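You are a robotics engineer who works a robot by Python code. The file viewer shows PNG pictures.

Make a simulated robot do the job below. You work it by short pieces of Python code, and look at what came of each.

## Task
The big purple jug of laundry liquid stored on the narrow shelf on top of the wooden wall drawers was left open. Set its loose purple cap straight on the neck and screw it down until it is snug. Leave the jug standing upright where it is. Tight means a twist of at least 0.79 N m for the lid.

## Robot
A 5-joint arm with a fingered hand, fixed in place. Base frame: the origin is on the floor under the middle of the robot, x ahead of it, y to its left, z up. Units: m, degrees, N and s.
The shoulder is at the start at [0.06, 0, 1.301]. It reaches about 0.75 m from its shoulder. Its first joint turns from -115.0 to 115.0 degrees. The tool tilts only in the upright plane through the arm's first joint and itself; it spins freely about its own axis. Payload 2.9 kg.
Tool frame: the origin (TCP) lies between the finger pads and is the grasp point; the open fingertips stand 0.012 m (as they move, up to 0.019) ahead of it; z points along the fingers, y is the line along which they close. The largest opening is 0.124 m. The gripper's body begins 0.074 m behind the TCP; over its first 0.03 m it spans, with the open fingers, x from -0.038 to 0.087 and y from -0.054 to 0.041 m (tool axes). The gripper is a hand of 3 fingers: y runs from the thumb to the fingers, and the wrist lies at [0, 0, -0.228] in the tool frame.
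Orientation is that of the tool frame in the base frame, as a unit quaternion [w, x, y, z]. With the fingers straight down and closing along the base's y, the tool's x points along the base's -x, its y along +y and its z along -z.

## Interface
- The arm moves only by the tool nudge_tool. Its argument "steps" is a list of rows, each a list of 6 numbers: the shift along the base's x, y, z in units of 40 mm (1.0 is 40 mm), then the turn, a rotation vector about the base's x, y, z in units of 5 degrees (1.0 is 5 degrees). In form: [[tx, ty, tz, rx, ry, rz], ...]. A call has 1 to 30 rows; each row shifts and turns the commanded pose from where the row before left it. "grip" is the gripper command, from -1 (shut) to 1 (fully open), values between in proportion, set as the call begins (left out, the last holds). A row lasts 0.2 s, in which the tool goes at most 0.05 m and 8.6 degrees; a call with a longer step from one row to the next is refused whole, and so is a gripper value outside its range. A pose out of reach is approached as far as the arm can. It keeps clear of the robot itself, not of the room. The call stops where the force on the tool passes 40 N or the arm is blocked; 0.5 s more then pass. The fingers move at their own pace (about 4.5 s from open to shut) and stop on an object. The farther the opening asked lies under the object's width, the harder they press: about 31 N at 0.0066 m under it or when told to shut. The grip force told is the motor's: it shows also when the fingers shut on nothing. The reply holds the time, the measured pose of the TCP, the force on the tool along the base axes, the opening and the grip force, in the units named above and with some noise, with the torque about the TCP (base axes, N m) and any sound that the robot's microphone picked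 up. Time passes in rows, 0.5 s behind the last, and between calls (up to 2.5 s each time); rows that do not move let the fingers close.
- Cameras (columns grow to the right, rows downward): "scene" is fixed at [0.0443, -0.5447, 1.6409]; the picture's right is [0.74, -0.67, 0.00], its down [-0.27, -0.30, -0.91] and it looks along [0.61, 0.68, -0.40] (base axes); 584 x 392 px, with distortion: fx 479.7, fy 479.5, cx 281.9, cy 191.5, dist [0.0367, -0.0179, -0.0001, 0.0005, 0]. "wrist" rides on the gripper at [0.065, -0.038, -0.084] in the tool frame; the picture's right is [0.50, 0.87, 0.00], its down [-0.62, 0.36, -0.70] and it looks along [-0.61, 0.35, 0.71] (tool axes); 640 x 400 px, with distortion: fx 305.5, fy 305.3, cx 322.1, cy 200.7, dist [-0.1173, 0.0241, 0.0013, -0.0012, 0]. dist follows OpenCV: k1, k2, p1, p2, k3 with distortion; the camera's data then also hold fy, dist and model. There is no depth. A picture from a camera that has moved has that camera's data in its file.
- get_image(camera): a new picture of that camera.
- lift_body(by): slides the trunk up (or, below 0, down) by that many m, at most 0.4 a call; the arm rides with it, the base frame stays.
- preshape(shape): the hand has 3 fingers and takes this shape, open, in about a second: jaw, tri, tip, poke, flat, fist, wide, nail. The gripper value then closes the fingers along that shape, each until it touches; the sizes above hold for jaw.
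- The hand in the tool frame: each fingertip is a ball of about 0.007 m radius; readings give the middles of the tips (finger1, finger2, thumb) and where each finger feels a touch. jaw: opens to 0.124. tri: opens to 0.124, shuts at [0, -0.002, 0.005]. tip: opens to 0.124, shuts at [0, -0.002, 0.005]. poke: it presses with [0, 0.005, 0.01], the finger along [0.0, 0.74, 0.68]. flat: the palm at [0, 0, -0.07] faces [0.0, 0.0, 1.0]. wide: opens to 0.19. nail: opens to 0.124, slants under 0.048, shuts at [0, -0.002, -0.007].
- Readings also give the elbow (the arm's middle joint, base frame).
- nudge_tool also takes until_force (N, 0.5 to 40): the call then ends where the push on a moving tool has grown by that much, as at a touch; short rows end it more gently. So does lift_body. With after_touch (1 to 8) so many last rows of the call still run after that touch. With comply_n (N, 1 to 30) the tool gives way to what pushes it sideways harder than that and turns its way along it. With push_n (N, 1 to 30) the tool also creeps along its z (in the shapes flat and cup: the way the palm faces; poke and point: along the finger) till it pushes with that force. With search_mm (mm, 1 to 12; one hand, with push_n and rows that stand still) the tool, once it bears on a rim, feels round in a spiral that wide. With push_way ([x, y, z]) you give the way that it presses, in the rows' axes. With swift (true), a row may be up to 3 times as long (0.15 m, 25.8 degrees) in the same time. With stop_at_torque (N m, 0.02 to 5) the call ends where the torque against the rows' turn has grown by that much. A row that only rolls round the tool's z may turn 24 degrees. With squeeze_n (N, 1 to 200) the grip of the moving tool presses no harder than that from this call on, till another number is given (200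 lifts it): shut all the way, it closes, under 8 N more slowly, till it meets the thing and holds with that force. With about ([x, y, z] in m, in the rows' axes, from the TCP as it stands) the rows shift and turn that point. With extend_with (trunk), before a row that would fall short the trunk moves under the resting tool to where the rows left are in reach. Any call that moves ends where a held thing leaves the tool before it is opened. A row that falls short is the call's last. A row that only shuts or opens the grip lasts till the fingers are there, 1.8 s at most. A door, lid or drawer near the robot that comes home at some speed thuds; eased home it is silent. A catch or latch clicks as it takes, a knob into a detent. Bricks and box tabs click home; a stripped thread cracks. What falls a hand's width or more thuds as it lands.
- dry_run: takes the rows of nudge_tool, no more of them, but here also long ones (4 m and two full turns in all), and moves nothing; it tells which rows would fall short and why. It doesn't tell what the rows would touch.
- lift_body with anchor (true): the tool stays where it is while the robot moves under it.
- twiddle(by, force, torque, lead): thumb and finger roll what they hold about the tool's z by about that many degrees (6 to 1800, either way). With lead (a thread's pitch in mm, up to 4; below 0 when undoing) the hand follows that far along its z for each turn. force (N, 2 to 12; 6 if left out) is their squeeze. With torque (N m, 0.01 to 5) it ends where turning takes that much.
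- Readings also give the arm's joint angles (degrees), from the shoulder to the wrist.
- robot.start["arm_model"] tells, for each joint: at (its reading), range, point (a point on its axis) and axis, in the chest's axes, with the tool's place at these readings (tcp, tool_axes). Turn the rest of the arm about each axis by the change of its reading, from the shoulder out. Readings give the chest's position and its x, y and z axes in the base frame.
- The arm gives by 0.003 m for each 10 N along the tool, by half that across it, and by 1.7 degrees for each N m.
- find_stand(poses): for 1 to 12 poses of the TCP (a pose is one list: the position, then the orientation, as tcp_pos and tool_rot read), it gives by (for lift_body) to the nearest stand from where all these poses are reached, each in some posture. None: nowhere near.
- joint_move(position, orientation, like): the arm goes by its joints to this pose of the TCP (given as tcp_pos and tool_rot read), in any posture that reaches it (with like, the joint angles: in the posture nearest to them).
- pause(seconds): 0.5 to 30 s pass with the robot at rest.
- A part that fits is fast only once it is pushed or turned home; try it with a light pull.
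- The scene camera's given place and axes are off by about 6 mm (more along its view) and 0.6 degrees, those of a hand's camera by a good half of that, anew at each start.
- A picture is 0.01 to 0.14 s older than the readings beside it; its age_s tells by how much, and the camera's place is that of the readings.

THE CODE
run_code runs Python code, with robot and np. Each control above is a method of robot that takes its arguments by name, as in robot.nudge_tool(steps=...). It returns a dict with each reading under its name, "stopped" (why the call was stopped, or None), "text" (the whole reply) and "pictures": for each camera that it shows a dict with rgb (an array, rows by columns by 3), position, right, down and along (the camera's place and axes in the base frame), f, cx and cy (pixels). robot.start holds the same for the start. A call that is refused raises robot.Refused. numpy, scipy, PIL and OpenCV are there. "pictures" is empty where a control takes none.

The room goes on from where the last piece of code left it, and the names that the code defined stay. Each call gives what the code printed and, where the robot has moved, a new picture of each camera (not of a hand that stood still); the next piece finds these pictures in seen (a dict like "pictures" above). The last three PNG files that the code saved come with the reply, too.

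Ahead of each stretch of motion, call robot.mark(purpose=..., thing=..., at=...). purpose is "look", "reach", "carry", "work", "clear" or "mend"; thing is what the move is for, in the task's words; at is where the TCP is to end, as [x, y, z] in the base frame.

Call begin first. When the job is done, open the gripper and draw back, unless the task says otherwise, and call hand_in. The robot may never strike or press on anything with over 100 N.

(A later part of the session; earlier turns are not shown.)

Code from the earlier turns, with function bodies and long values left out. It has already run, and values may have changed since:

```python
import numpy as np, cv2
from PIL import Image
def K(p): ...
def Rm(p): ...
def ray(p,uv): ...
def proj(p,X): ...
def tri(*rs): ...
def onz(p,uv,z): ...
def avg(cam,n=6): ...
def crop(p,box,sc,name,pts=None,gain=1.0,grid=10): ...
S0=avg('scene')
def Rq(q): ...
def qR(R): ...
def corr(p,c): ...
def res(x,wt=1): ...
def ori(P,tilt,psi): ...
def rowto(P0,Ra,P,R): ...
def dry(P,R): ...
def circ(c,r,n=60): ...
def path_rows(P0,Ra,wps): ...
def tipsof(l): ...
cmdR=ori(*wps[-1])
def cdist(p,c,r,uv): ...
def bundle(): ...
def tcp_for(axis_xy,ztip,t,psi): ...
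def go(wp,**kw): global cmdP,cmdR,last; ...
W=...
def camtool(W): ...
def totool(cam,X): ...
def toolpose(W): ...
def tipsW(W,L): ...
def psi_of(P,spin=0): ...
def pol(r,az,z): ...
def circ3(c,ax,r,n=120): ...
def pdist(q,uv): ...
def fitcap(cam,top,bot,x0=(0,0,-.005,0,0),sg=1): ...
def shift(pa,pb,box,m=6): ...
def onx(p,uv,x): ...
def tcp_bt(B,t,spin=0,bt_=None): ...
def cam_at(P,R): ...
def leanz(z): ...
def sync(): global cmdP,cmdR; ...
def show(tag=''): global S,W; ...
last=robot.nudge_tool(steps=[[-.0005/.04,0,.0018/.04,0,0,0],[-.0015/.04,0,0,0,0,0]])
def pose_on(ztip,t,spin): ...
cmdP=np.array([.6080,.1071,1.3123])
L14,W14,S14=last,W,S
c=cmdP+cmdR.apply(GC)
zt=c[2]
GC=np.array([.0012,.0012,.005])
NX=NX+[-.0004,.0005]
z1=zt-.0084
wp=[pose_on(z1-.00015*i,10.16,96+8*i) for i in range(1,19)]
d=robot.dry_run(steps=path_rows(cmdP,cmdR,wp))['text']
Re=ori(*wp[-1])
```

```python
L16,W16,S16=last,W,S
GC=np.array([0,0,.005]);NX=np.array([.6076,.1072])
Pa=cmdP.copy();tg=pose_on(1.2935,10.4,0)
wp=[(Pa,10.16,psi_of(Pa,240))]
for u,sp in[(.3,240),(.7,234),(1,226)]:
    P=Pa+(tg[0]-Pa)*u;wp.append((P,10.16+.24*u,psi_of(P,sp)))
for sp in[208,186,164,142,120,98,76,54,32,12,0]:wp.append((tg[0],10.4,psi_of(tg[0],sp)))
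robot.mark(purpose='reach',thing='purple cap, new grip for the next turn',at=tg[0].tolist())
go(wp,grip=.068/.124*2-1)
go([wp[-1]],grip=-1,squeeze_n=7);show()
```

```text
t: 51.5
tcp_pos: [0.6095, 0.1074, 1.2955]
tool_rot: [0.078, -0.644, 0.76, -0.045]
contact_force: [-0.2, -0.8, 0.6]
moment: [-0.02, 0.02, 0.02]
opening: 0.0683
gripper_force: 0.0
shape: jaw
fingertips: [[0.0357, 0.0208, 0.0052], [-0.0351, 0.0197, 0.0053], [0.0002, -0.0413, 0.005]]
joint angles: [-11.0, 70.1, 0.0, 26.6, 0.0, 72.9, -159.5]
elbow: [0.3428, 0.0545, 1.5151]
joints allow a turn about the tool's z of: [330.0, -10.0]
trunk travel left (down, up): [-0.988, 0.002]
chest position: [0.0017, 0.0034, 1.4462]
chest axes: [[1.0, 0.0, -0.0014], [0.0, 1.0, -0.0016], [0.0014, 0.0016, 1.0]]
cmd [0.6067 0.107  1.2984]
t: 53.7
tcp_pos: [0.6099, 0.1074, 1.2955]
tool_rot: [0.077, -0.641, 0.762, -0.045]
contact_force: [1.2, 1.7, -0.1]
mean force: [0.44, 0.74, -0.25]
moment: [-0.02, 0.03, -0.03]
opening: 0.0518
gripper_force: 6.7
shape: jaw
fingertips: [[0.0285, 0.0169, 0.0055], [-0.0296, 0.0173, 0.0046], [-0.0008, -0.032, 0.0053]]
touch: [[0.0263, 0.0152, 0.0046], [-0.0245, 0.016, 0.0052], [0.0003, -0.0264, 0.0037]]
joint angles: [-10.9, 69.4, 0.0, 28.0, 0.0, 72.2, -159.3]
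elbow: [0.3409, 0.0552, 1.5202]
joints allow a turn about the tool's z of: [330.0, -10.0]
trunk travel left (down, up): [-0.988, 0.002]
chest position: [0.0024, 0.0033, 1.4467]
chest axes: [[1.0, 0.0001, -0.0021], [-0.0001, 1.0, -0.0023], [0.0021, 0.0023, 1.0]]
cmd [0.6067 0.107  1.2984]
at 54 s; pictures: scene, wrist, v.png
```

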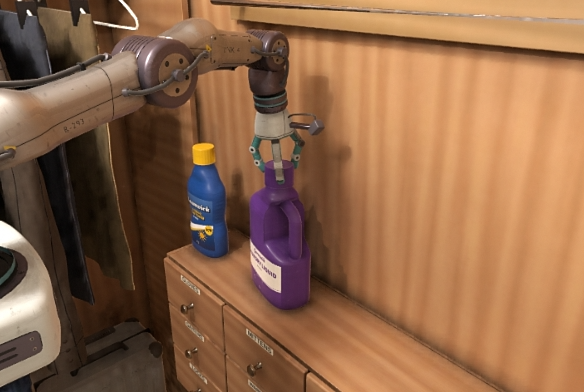

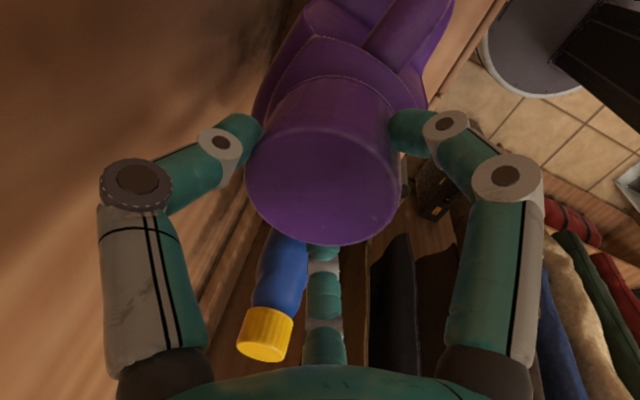

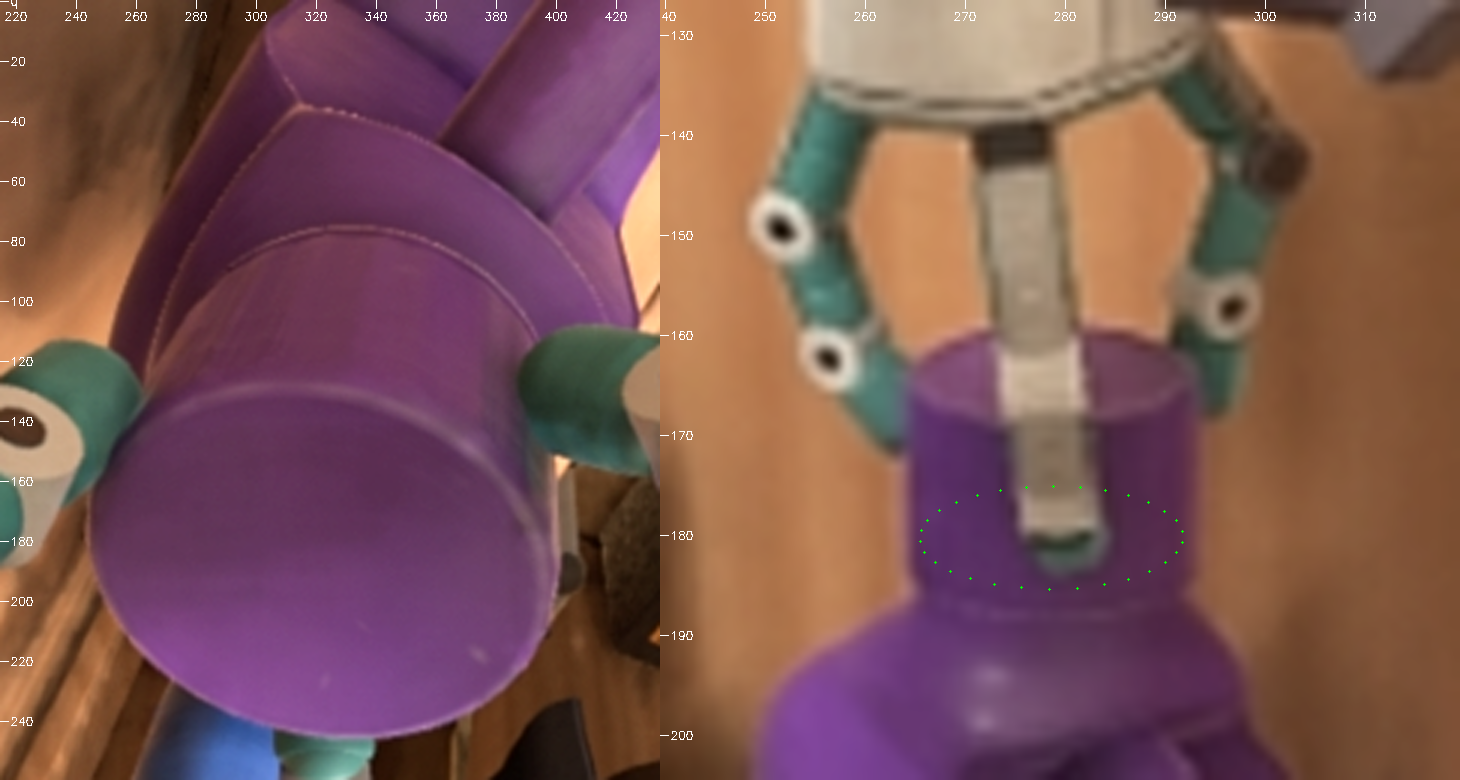

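```python
L17,W17,S17=last,W,S
GC=np.array([0,.001,.005]);c=cmdP+cmdR.apply(GC);NX0=c[:2].copy();zt=c[2]
wp=[]
for i in range(1,31):
    NX=NX0+(np.array([.6072,.1076])-NX0)*min(1,i/6);wp.append(pose_on(zt-.00028*i,10.4-.007*i,8*i))
robot.mark(purpose='work',thing='purple cap, screw it down',at=wp[-1][0].tolist())
d=robot.dry_run(steps=path_rows(cmdP,cmdR,wp))['text'];print(d)
if d.startswith('every'):
    go(wp,stop_at_torque=.2);show()
```

```text
every row is in reach
fingertips at the last pose, as now bent (base frame): [[0.642, 0.103, 1.289], [0.588, 0.083, 1.279], [0.598, 0.139, 1.283]]
t: 54.8
tcp_pos: [0.608, 0.1056, 1.2969]
tool_rot: [0.084, -0.526, 0.846, -0.034]
contact_force: [0.6, 0.1, 0.0]
moment: [-0.06, 0.07, -0.19]
opening: 0.0515
gripper_force: 6.6
shape: jaw
fingertips: [[0.0301, 0.0168, 0.005], [-0.0296, 0.0173, 0.0046], [-0.0002, -0.0312, 0.0052]]
touch: [[0.0261, 0.0152, 0.0061], [-0.0241, 0.0149, 0.0047], [0.0007, -0.0265, 0.0046]]
joint angles: [-10.6, 69.4, 0.0, 28.2, 0.0, 72.0, -143.0]
elbow: [0.3412, 0.0533, 1.5169]
joints allow a turn about the tool's z of: [310.0, -30.0]
trunk travel left (down, up): [-0.988, 0.002]
chest position: [0.0027, 0.0034, 1.4467]
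chest axes: [[1.0, 0.0001, -0.0012], [-0.0001, 1.0, -0.002], [0.0012, 0.002, 1.0]]
stopped in row 3: the torque grew by the amount asked; the commanded pose is now the measured one
cmd [0.606  0.1084 1.2898]
at 55 s; pictures: scene, wrist, v.png
```

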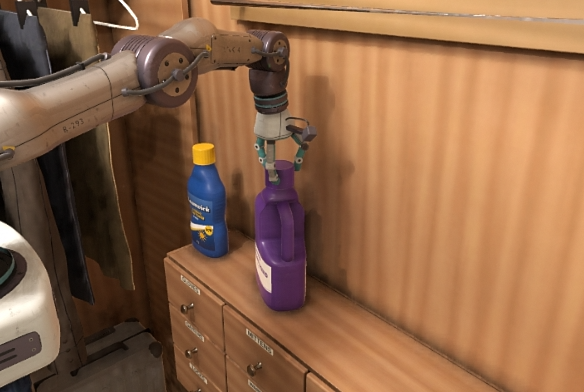

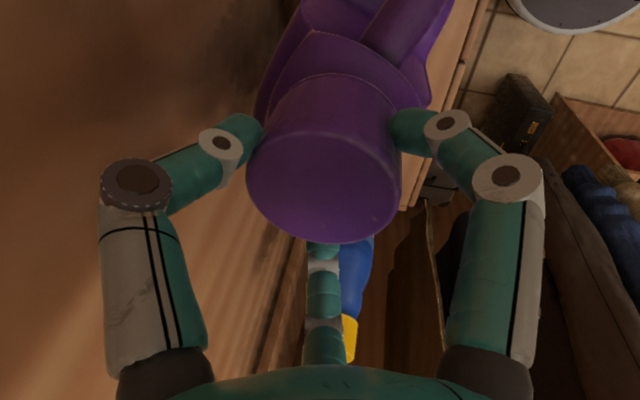

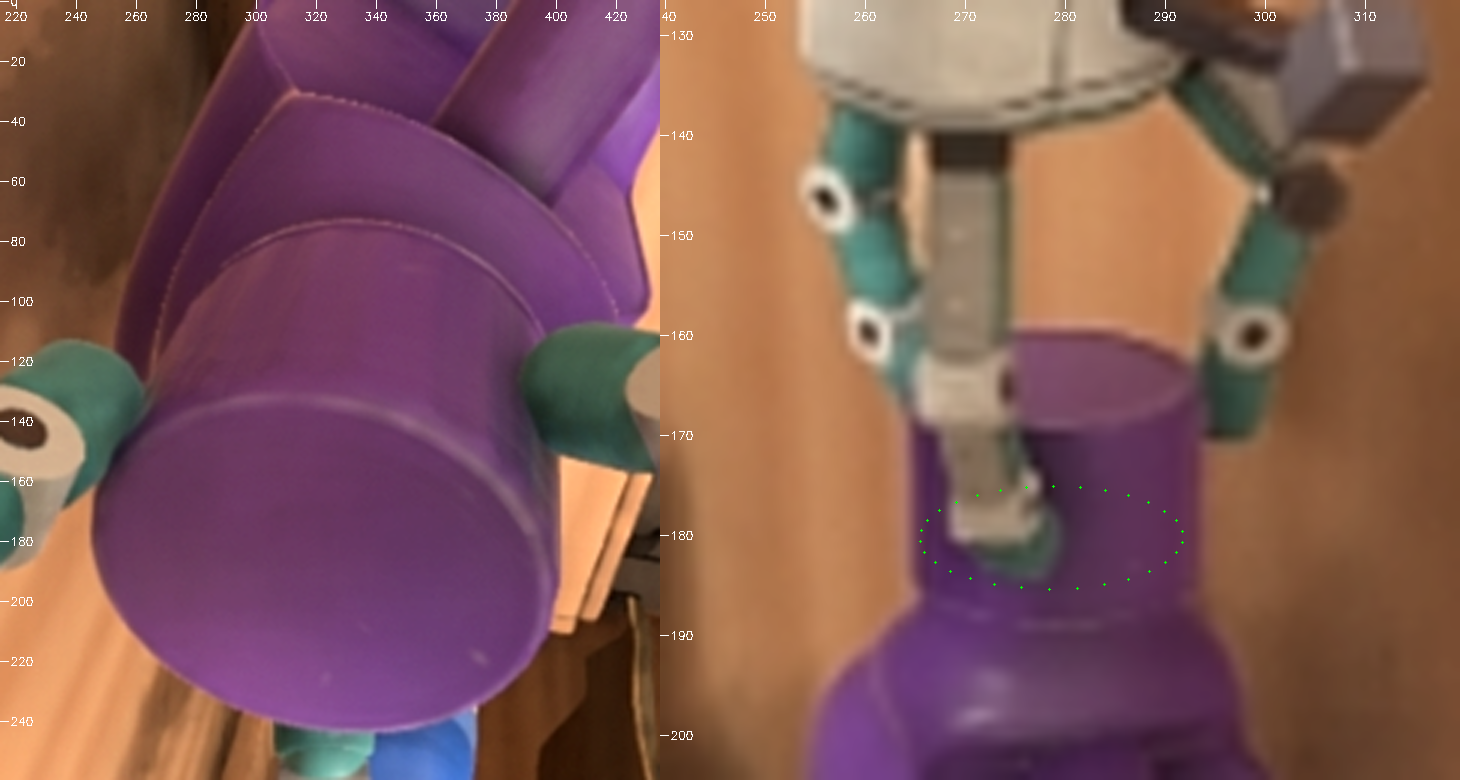

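```python
L18,W18,S18=last,W,S;sync()
def ang(v):return np.degrees(np.arctan2(v[1],v[0]))
dat={'14':(L14,W14,1.3075,(279,219),(300.5,200.5),(320,32),(421,106)),
     '16':(L16,W16,1.3055,(286,238.5),(312,212),None,None),
     '17':(L17,W17,1.3055,(374.5,218),(335.5,208),(315,34.5),(417.5,108)),
     '18':(L18,W18,1.3055,(374.5,218.7),(336,208.5),(313,30.5),(420.5,104))}
for k,(L,Wk,z,s1,s2,ca,cb) in dat.items():
    cam=cam_at(np.array(L['tcp_pos']),Rq(L['tool_rot']))
    A=onz(cam,s1,z);B=onz(cam,s2,z);print(k,'speck',A.round(4),ang(A-[.6085,.1098,0]).round(1),ang(A-B).round(1),end=' ')
    if ca:print('jug',ang(onz(cam,ca,1.238)-onz(cam,cb,1.238)).round(1))
    else:print()
a=crop(W17,(240,0,440,130),4,None,gain=2);b=crop(W18,(240,0,440,130),4,None,gain=2)
Image.fromarray(np.hstack([a,b])).save('a.png')
a=crop(S0,(235,150,325,320),5,None,gain=1.2);b=crop(S17,(235,150,325,320),5,None,gain=1.2);c=crop(S18,(235,150,325,320),5,None,gain=1.2)
Image.fromarray(np.hstack([a,b,c])).save('b.png')
```

```text
14 speck [0.6193 0.1275 1.3075] 58.6 71.1 jug -11.7
16 speck [0.5868 0.1092 1.3055] -178.5 -171.0 
17 speck [0.589  0.107  1.3055] -171.9 -170.8 jug -11.6
18 speck [0.5875 0.1127 1.3055] 172.2 172.0 jug -26.8
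at 55 s; pictures: a.png, b.png
```

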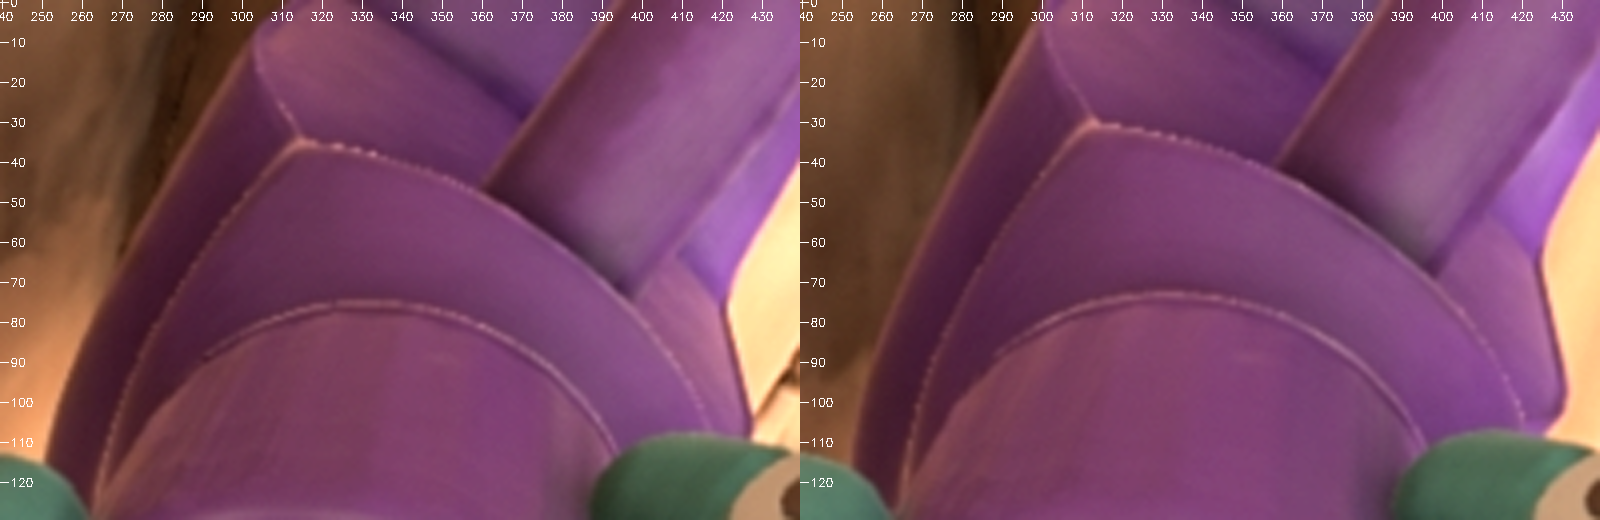

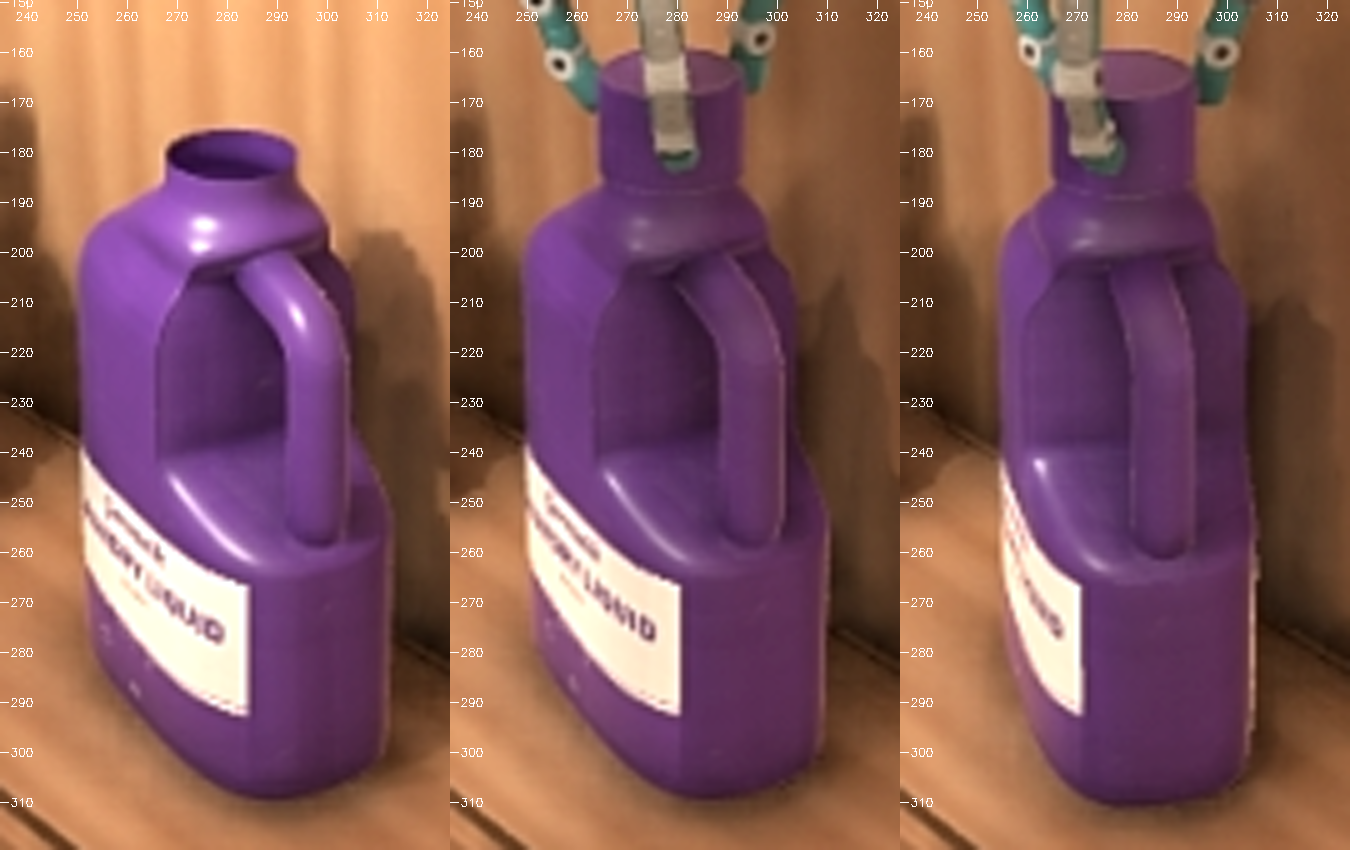

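```python
robot.mark(purpose='work',thing='purple cap, press the jug down and tighten',at=cmdP.tolist())
last=robot.nudge_tool(steps=[[0]*6]*10,grip=-1,squeeze_n=200,push_n=28,push_way=[0,0,-1]);print(last['text']);sync();show()
```

```text
t: 57.1
tcp_pos: [0.6058, 0.1052, 1.2953]
tool_rot: [0.089, -0.525, 0.846, -0.036]
contact_force: [5.7, 3.6, 26.2]
mean force: [4.38, 2.07, 22.4]
moment: [-0.12, 0.2, -0.01]
opening: 0.0518
gripper_force: 31.2
shape: jaw
fingertips: [[0.0283, 0.0165, 0.003], [-0.0276, 0.016, 0.0047], [0.0, -0.0301, 0.0045]]
touch: [[0.0257, 0.0152, 0.0042], [-0.0255, 0.0148, 0.0042], [0.0005, -0.0278, 0.0036]]
joint angles: [-10.7, 68.7, 0.0, 31.0, 0.0, 69.3, -143.0]
elbow: [0.3429, 0.0541, 1.5243]
joints allow a turn about the tool's z of: [310.0, -30.0]
trunk travel left (down, up): [-0.988, 0.002]
chest position: [-0.0016, 0.0017, 1.4467]
chest axes: [[1.0, 0.0001, 0.001], [0.0, 1.0, -0.0017], [-0.001, 0.0017, 1.0]]
at 57 s; pictures: scene, wrist, v.png
```

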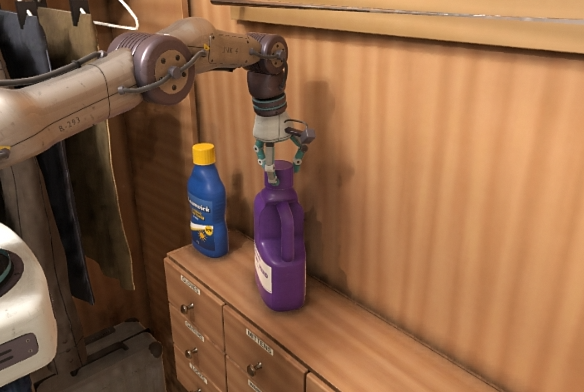

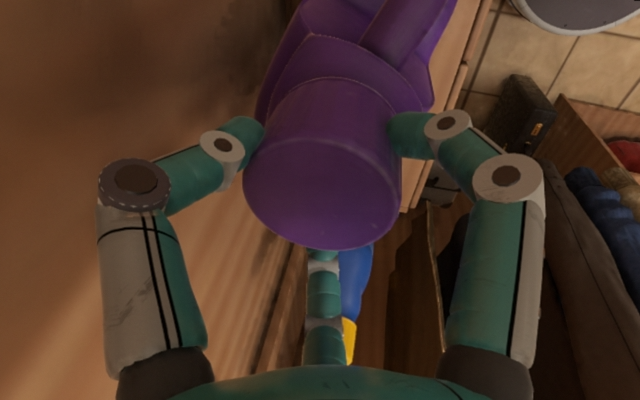

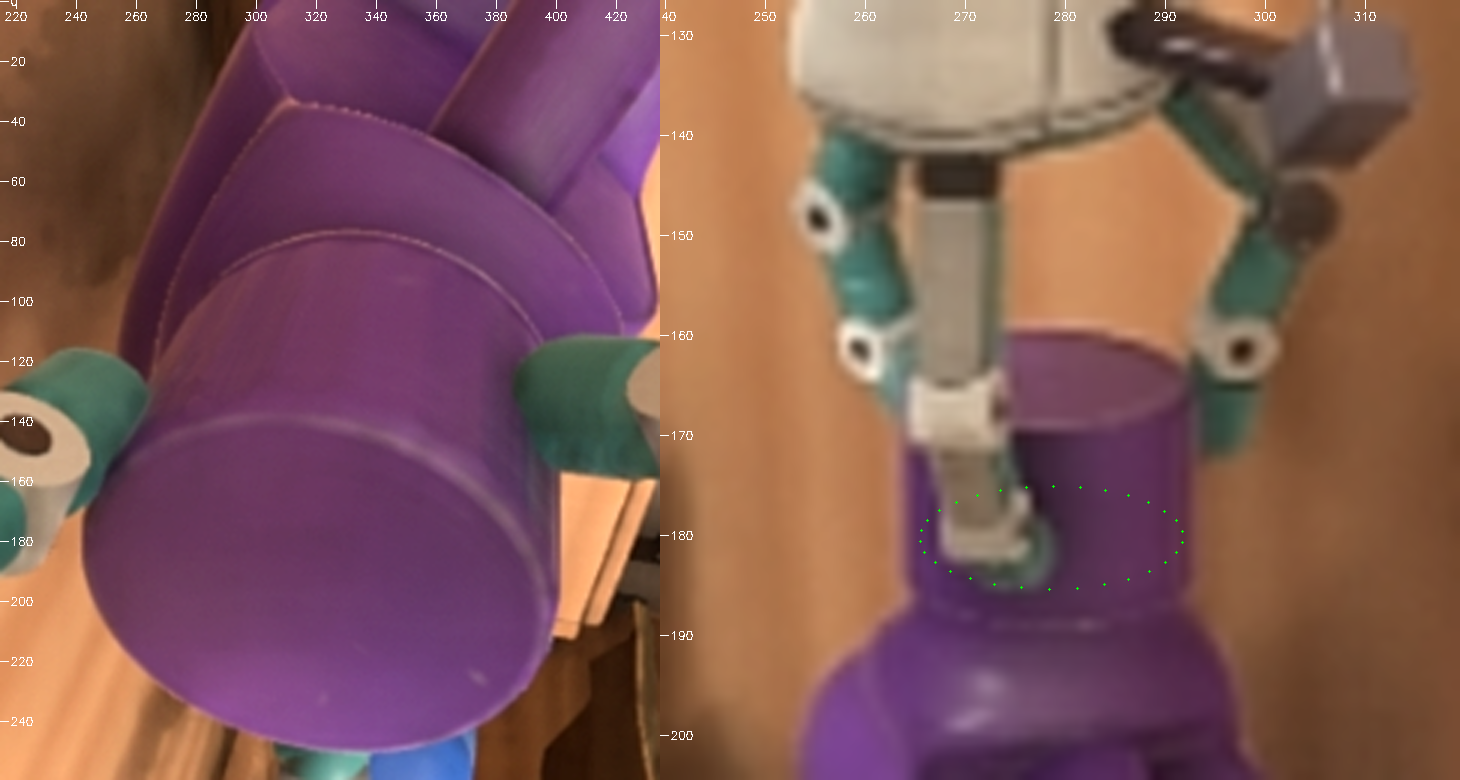

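```python
L19,W19,S19=last,W,S
def roll(deg,sh=(0,0,0)):
    z=cmdR.apply([0,0,1]);return list(np.array(sh)/.04)+list(z*deg/5)
def jugturn(Sa,Sb):
    d1,v1=shift(Sa,Sb,(274,222,298,262),m=12);print('handle shift px',d1,v1,'~deg',(-d1[0]*1.85).round(1))
last=robot.nudge_tool(steps=[roll(0,(.0012,0,0)),roll(0,(.001,0,0))]+[roll(2)]*5,push_n=29,push_way=[0,0,-1],stop_at_torque=1.0);print(last['text']);sync();show()
jugturn(S19,S)
```

```text
t: 59.3
tcp_pos: [0.6069, 0.1039, 1.2938]
tool_rot: [0.092, -0.459, 0.883, -0.028]
contact_force: [3.5, 1.3, 29.5]
moment: [-0.4, 0.2, 0.57]
opening: 0.0522
gripper_force: 31.2
shape: jaw
fingertips: [[0.0283, 0.0165, 0.003], [-0.0276, 0.016, 0.0047], [0.0, -0.0301, 0.0045]]
touch: [[0.0259, 0.0152, 0.0038], [-0.0256, 0.0157, 0.004], [-0.0005, -0.0271, 0.0028]]
joint angles: [-10.6, 69.8, 0.0, 28.7, 0.0, 70.4, -134.3]
elbow: [0.3432, 0.0566, 1.5195]
joints allow a turn about the tool's z of: [300.0, -40.0]
trunk travel left (down, up): [-0.988, 0.002]
chest position: [-0.0011, 0.0022, 1.4466]
chest axes: [[1.0, 0.0, 0.0018], [0.0, 1.0, -0.0012], [-0.0018, 0.0012, 1.0]]
handle shift px [-0.25  0.25] 0.958 ~deg 0.5
at 59 s; pictures: scene, wrist, v.png
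```

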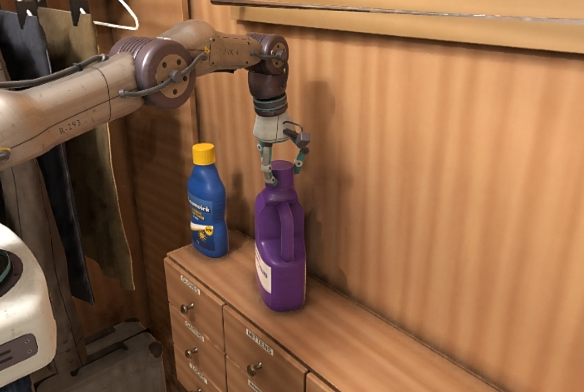

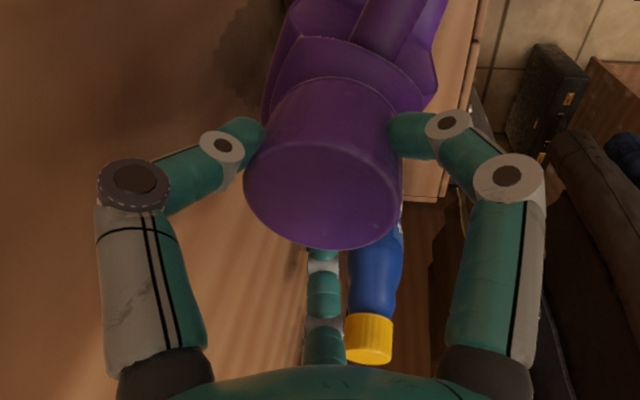

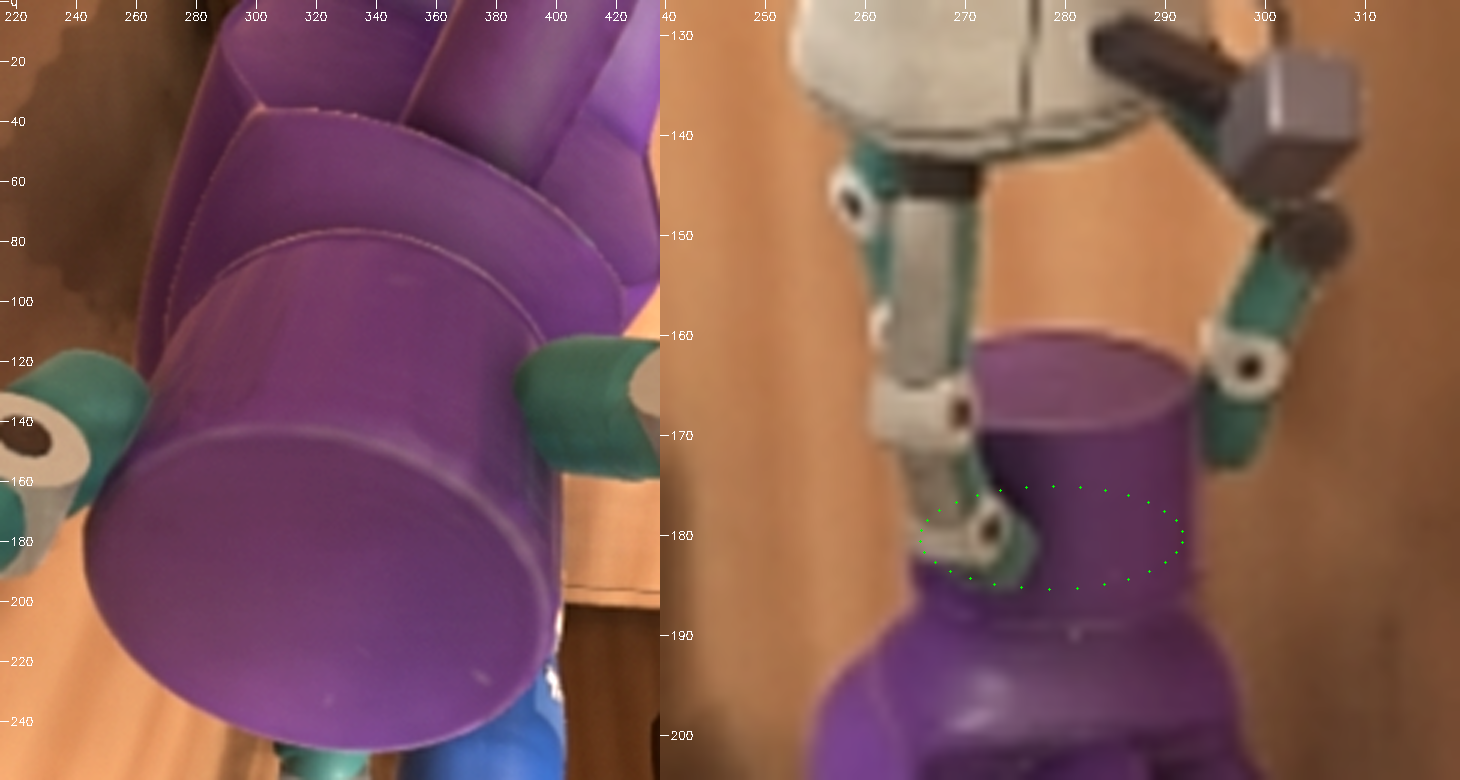

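```python
L20,W20,S20=last,W,S
last=robot.nudge_tool(steps=[roll(1.5,(.0002,0,0))]*5,push_n=30,push_way=[0,0,-1],stop_at_torque=.5);print(last['text']);sync();show()
jugturn(S20,S)
```

```text
t: 61.0
tcp_pos: [0.6085, 0.1014, 1.2927]
tool_rot: [0.093, -0.402, 0.911, -0.023]
contact_force: [2.6, -0.8, 29.6]
moment: [-0.54, 0.22, 0.73]
opening: 0.0528
gripper_force: 31.2
shape: jaw
fingertips: [[0.029, 0.0159, 0.0025], [-0.0276, 0.016, 0.0047], [0.0, -0.0301, 0.0045]]
touch: [[0.0266, 0.0154, 0.0032], [-0.025, 0.0157, 0.0042], [0.0001, -0.0271, 0.0033]]
joint angles: [-10.4, 70.8, 0.0, 26.7, 0.0, 71.7, -127.2]
elbow: [0.344, 0.0518, 1.5123]
joints allow a turn about the tool's z of: [290.0, -40.0]
trunk travel left (down, up): [-0.988, 0.002]
chest position: [-0.0026, 0.0011, 1.4472]
chest axes: [[1.0, 0.0, 0.0021], [0.0, 1.0, -0.0006], [-0.0021, 0.0006, 1.0]]
handle shift px [-1.75  0.25] 0.882 ~deg 3.2
at 61 s; pictures: scene, wrist, v.png
```

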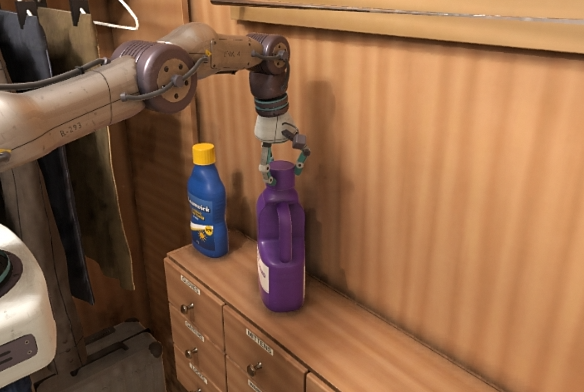

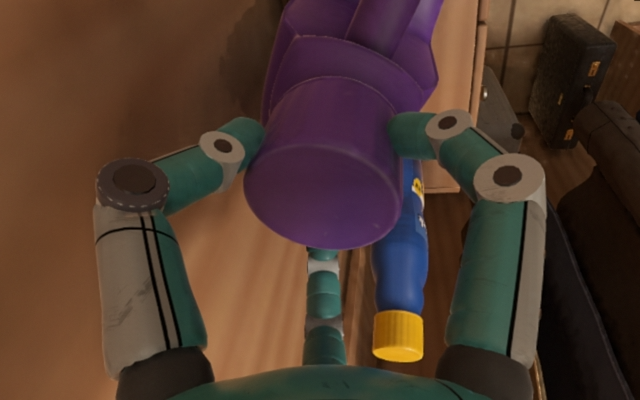

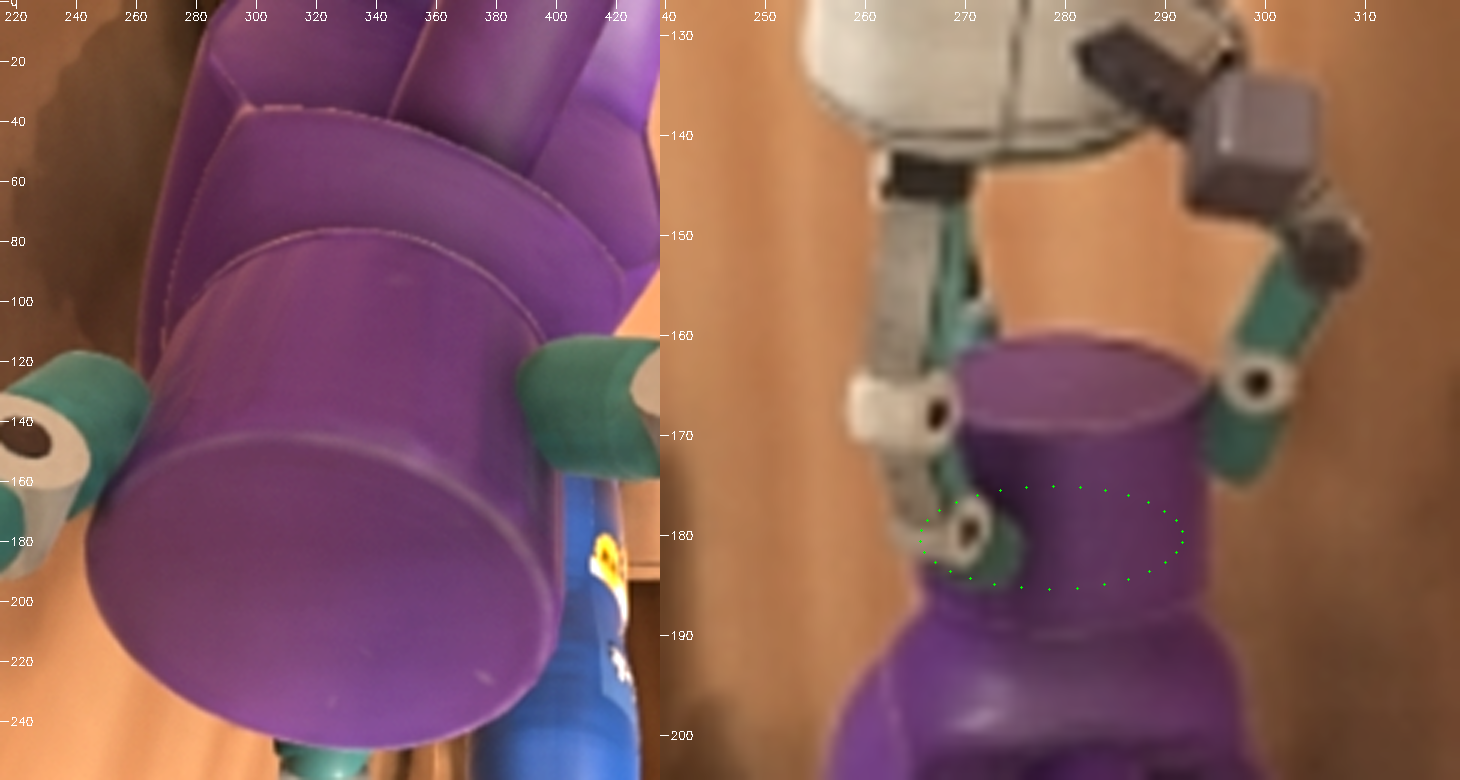

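```python
L21,W21,S21=last,W,S
dat={'19':(L19,W19,1.3055,(374,225),(335.5,215.5),(311,33.5),(421.5,107)),
     '20':(L20,W20,1.3055,(375,225.5),(336,216),(302,35.5),(422.5,97)),
     '21':(L21,W21,1.3055,(375.7,225.5),(336.5,216.5),(297.5,35),(423,91))}
def report(L,Wk,z,s1,s2,ca,cb):
    cam=cam_at(np.array(L['tcp_pos']),Rq(L['tool_rot']))
    A=onz(cam,s1,z);B=onz(cam,s2,z);j=ang(onz(cam,ca,1.238)-onz(cam,cb,1.238))
    print('cap',(ang(A-B)%360).round(1),'jug',j.round(1),'rel',((ang(A-B)-j)%360).round(1),'Mz',L['moment'][2])
for k,v in dat.items():report(*v)
a=crop(S0,(235,150,325,320),5,None,gain=1.2);b=crop(S20,(235,150,325,320),5,None,gain=1.2);c=crop(S21,(235,150,325,320),5,None,gain=1.2)
Image.fromarray(np.hstack([a,b,c])).save('b.png')
```

```text
cap 174.0 jug -26.0 rel 200.0 Mz -0.01
cap 165.0 jug -28.3 rel 193.3 Mz 0.57
cap 158.2 jug -32.8 rel 191.0 Mz 0.73
at 61 s; pictures: b.png
```

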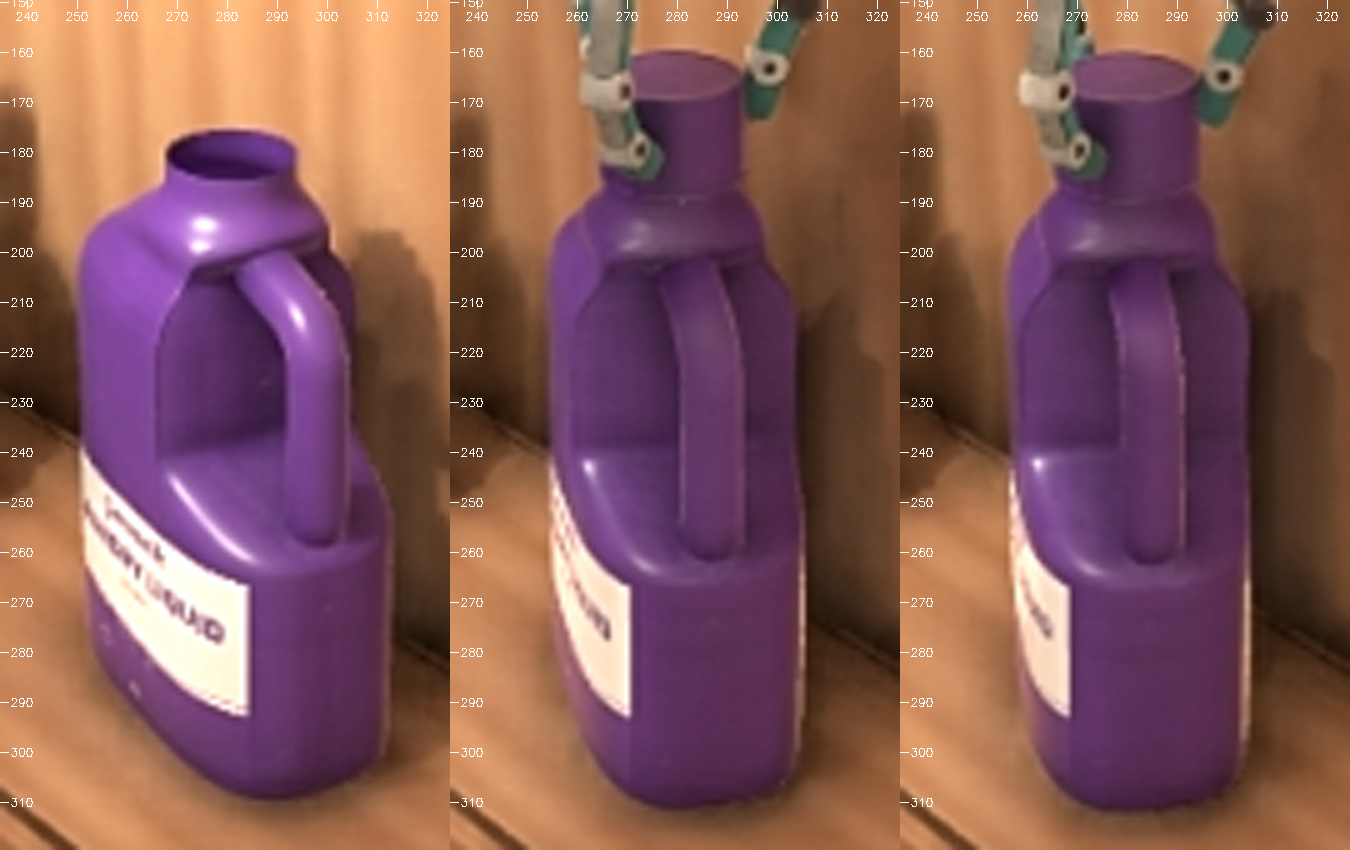

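```python
robot.mark(purpose='mend',thing='purple jug, turn it back to its first heading',at=[.609,.103,1.296])
last=robot.nudge_tool(steps=[roll(-.8)]*4+[roll(0)]*3,push_n=1,push_way=[0,0,-1]);print(last['text']);sync();show()
L22,W22,S22=last,W,S
```

```text
t: 62.5
tcp_pos: [0.6088, 0.1029, 1.2946]
tool_rot: [0.085, -0.415, 0.906, -0.022]
contact_force: [-2.4, -2.5, 2.0]
mean force: [-2.65, -2.19, 2.39]
moment: [-0.36, 0.17, -0.07]
opening: 0.0528
gripper_force: 31.0
shape: jaw
fingertips: [[0.0288, 0.0157, 0.0031], [-0.028, 0.0167, 0.0055], [0.0, -0.0301, 0.0045]]
touch: [[0.0278, 0.0151, 0.0036], [-0.0252, 0.0152, 0.0038], [0.0003, -0.0266, 0.0028]]
joint angles: [-10.4, 72.0, 0.0, 22.9, 0.0, 75.0, -128.8]
elbow: [0.3447, 0.0524, 1.5067]
joints allow a turn about the tool's z of: [300.0, -40.0]
trunk travel left (down, up): [-0.988, 0.002]
chest position: [0.0016, 0.001, 1.4463]
chest axes: [[1.0, 0.0, -0.0003], [0.0, 1.0, -0.0009], [0.0003, 0.0009, 1.0]]
at 63 s; pictures: scene, wrist, v.png
```

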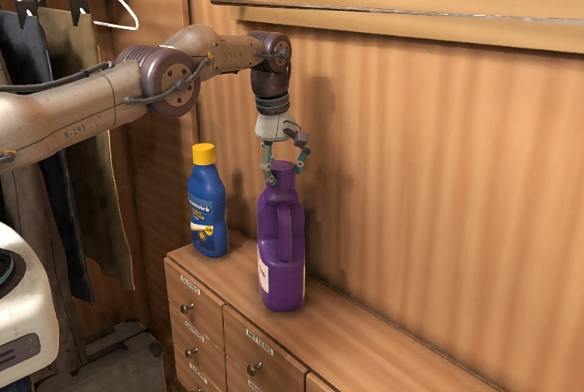

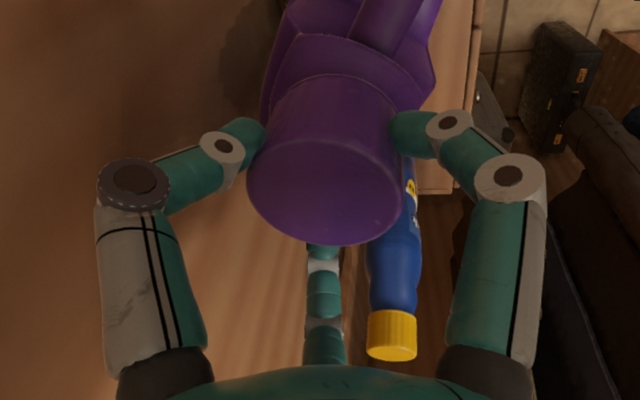

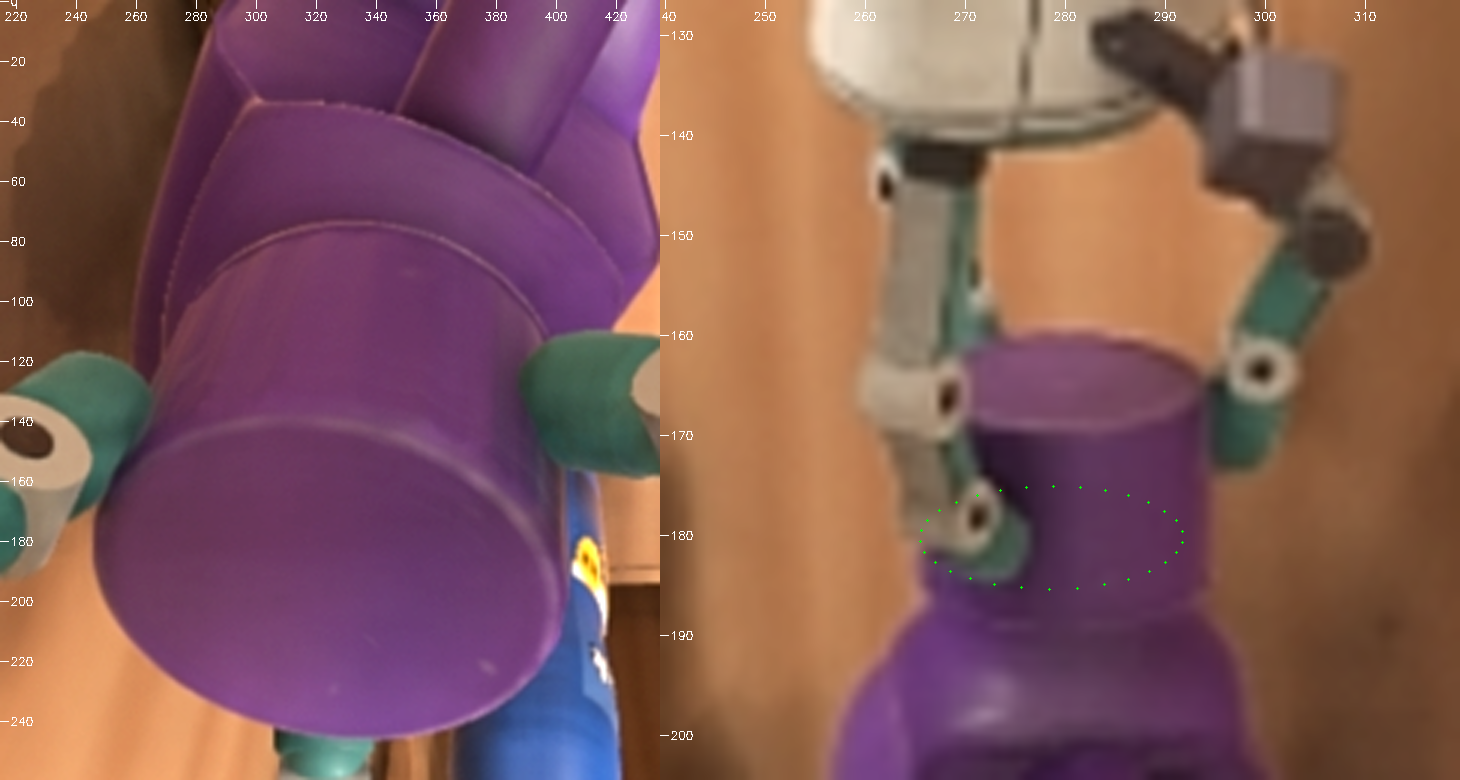

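```python
report(L22,W22,1.3055,(377,221.5),(338,212.5),(300,33),(423.5,92))
last=robot.nudge_tool(steps=[roll(0,(-.001,-.0005,0))]+[roll(-3.2,(-.0001,.0001,0))]*10,squeeze_n=10);print(last['text']);sync();show()
L23,W23,S23=last,W,S
a=crop(S0,(235,150,325,320),5,None,gain=1.2);c=crop(S23,(235,150,325,320),5,None,gain=1.2)
Image.fromarray(np.hstack([a,c])).save('b.png')
```

```text
cap 158.9 jug -32.9 rel 191.8 Mz -0.07
t: 65.1
tcp_pos: [0.6084, 0.1069, 1.2957]
tool_rot: [0.079, -0.648, 0.756, -0.046]
contact_force: [1.0, 0.8, 3.2]
moment: [0.14, 0.1, -0.2]
opening: 0.0521
gripper_force: 10.1
shape: jaw
fingertips: [[0.03, 0.0172, 0.0044], [-0.0289, 0.0158, 0.0045], [0.0007, -0.0311, 0.0046]]
touch: [[0.0266, 0.0145, 0.0046], [-0.0253, 0.0157, 0.0041], [-0.0004, -0.0275, 0.004]]
joint angles: [-10.9, 70.5, 0.0, 26.2, 0.0, 72.8, -160.4]
elbow: [0.3443, 0.0534, 1.5157]
joints allow a turn about the tool's z of: [330.0, -10.0]
trunk travel left (down, up): [-0.988, 0.002]
chest position: [0.0007, 0.0022, 1.4472]
chest axes: [[1.0, 0.0, -0.0008], [0.0, 1.0, -0.0015], [0.0008, 0.0015, 1.0]]
at 65 s; pictures: scene, wrist, v.png, b.png
```

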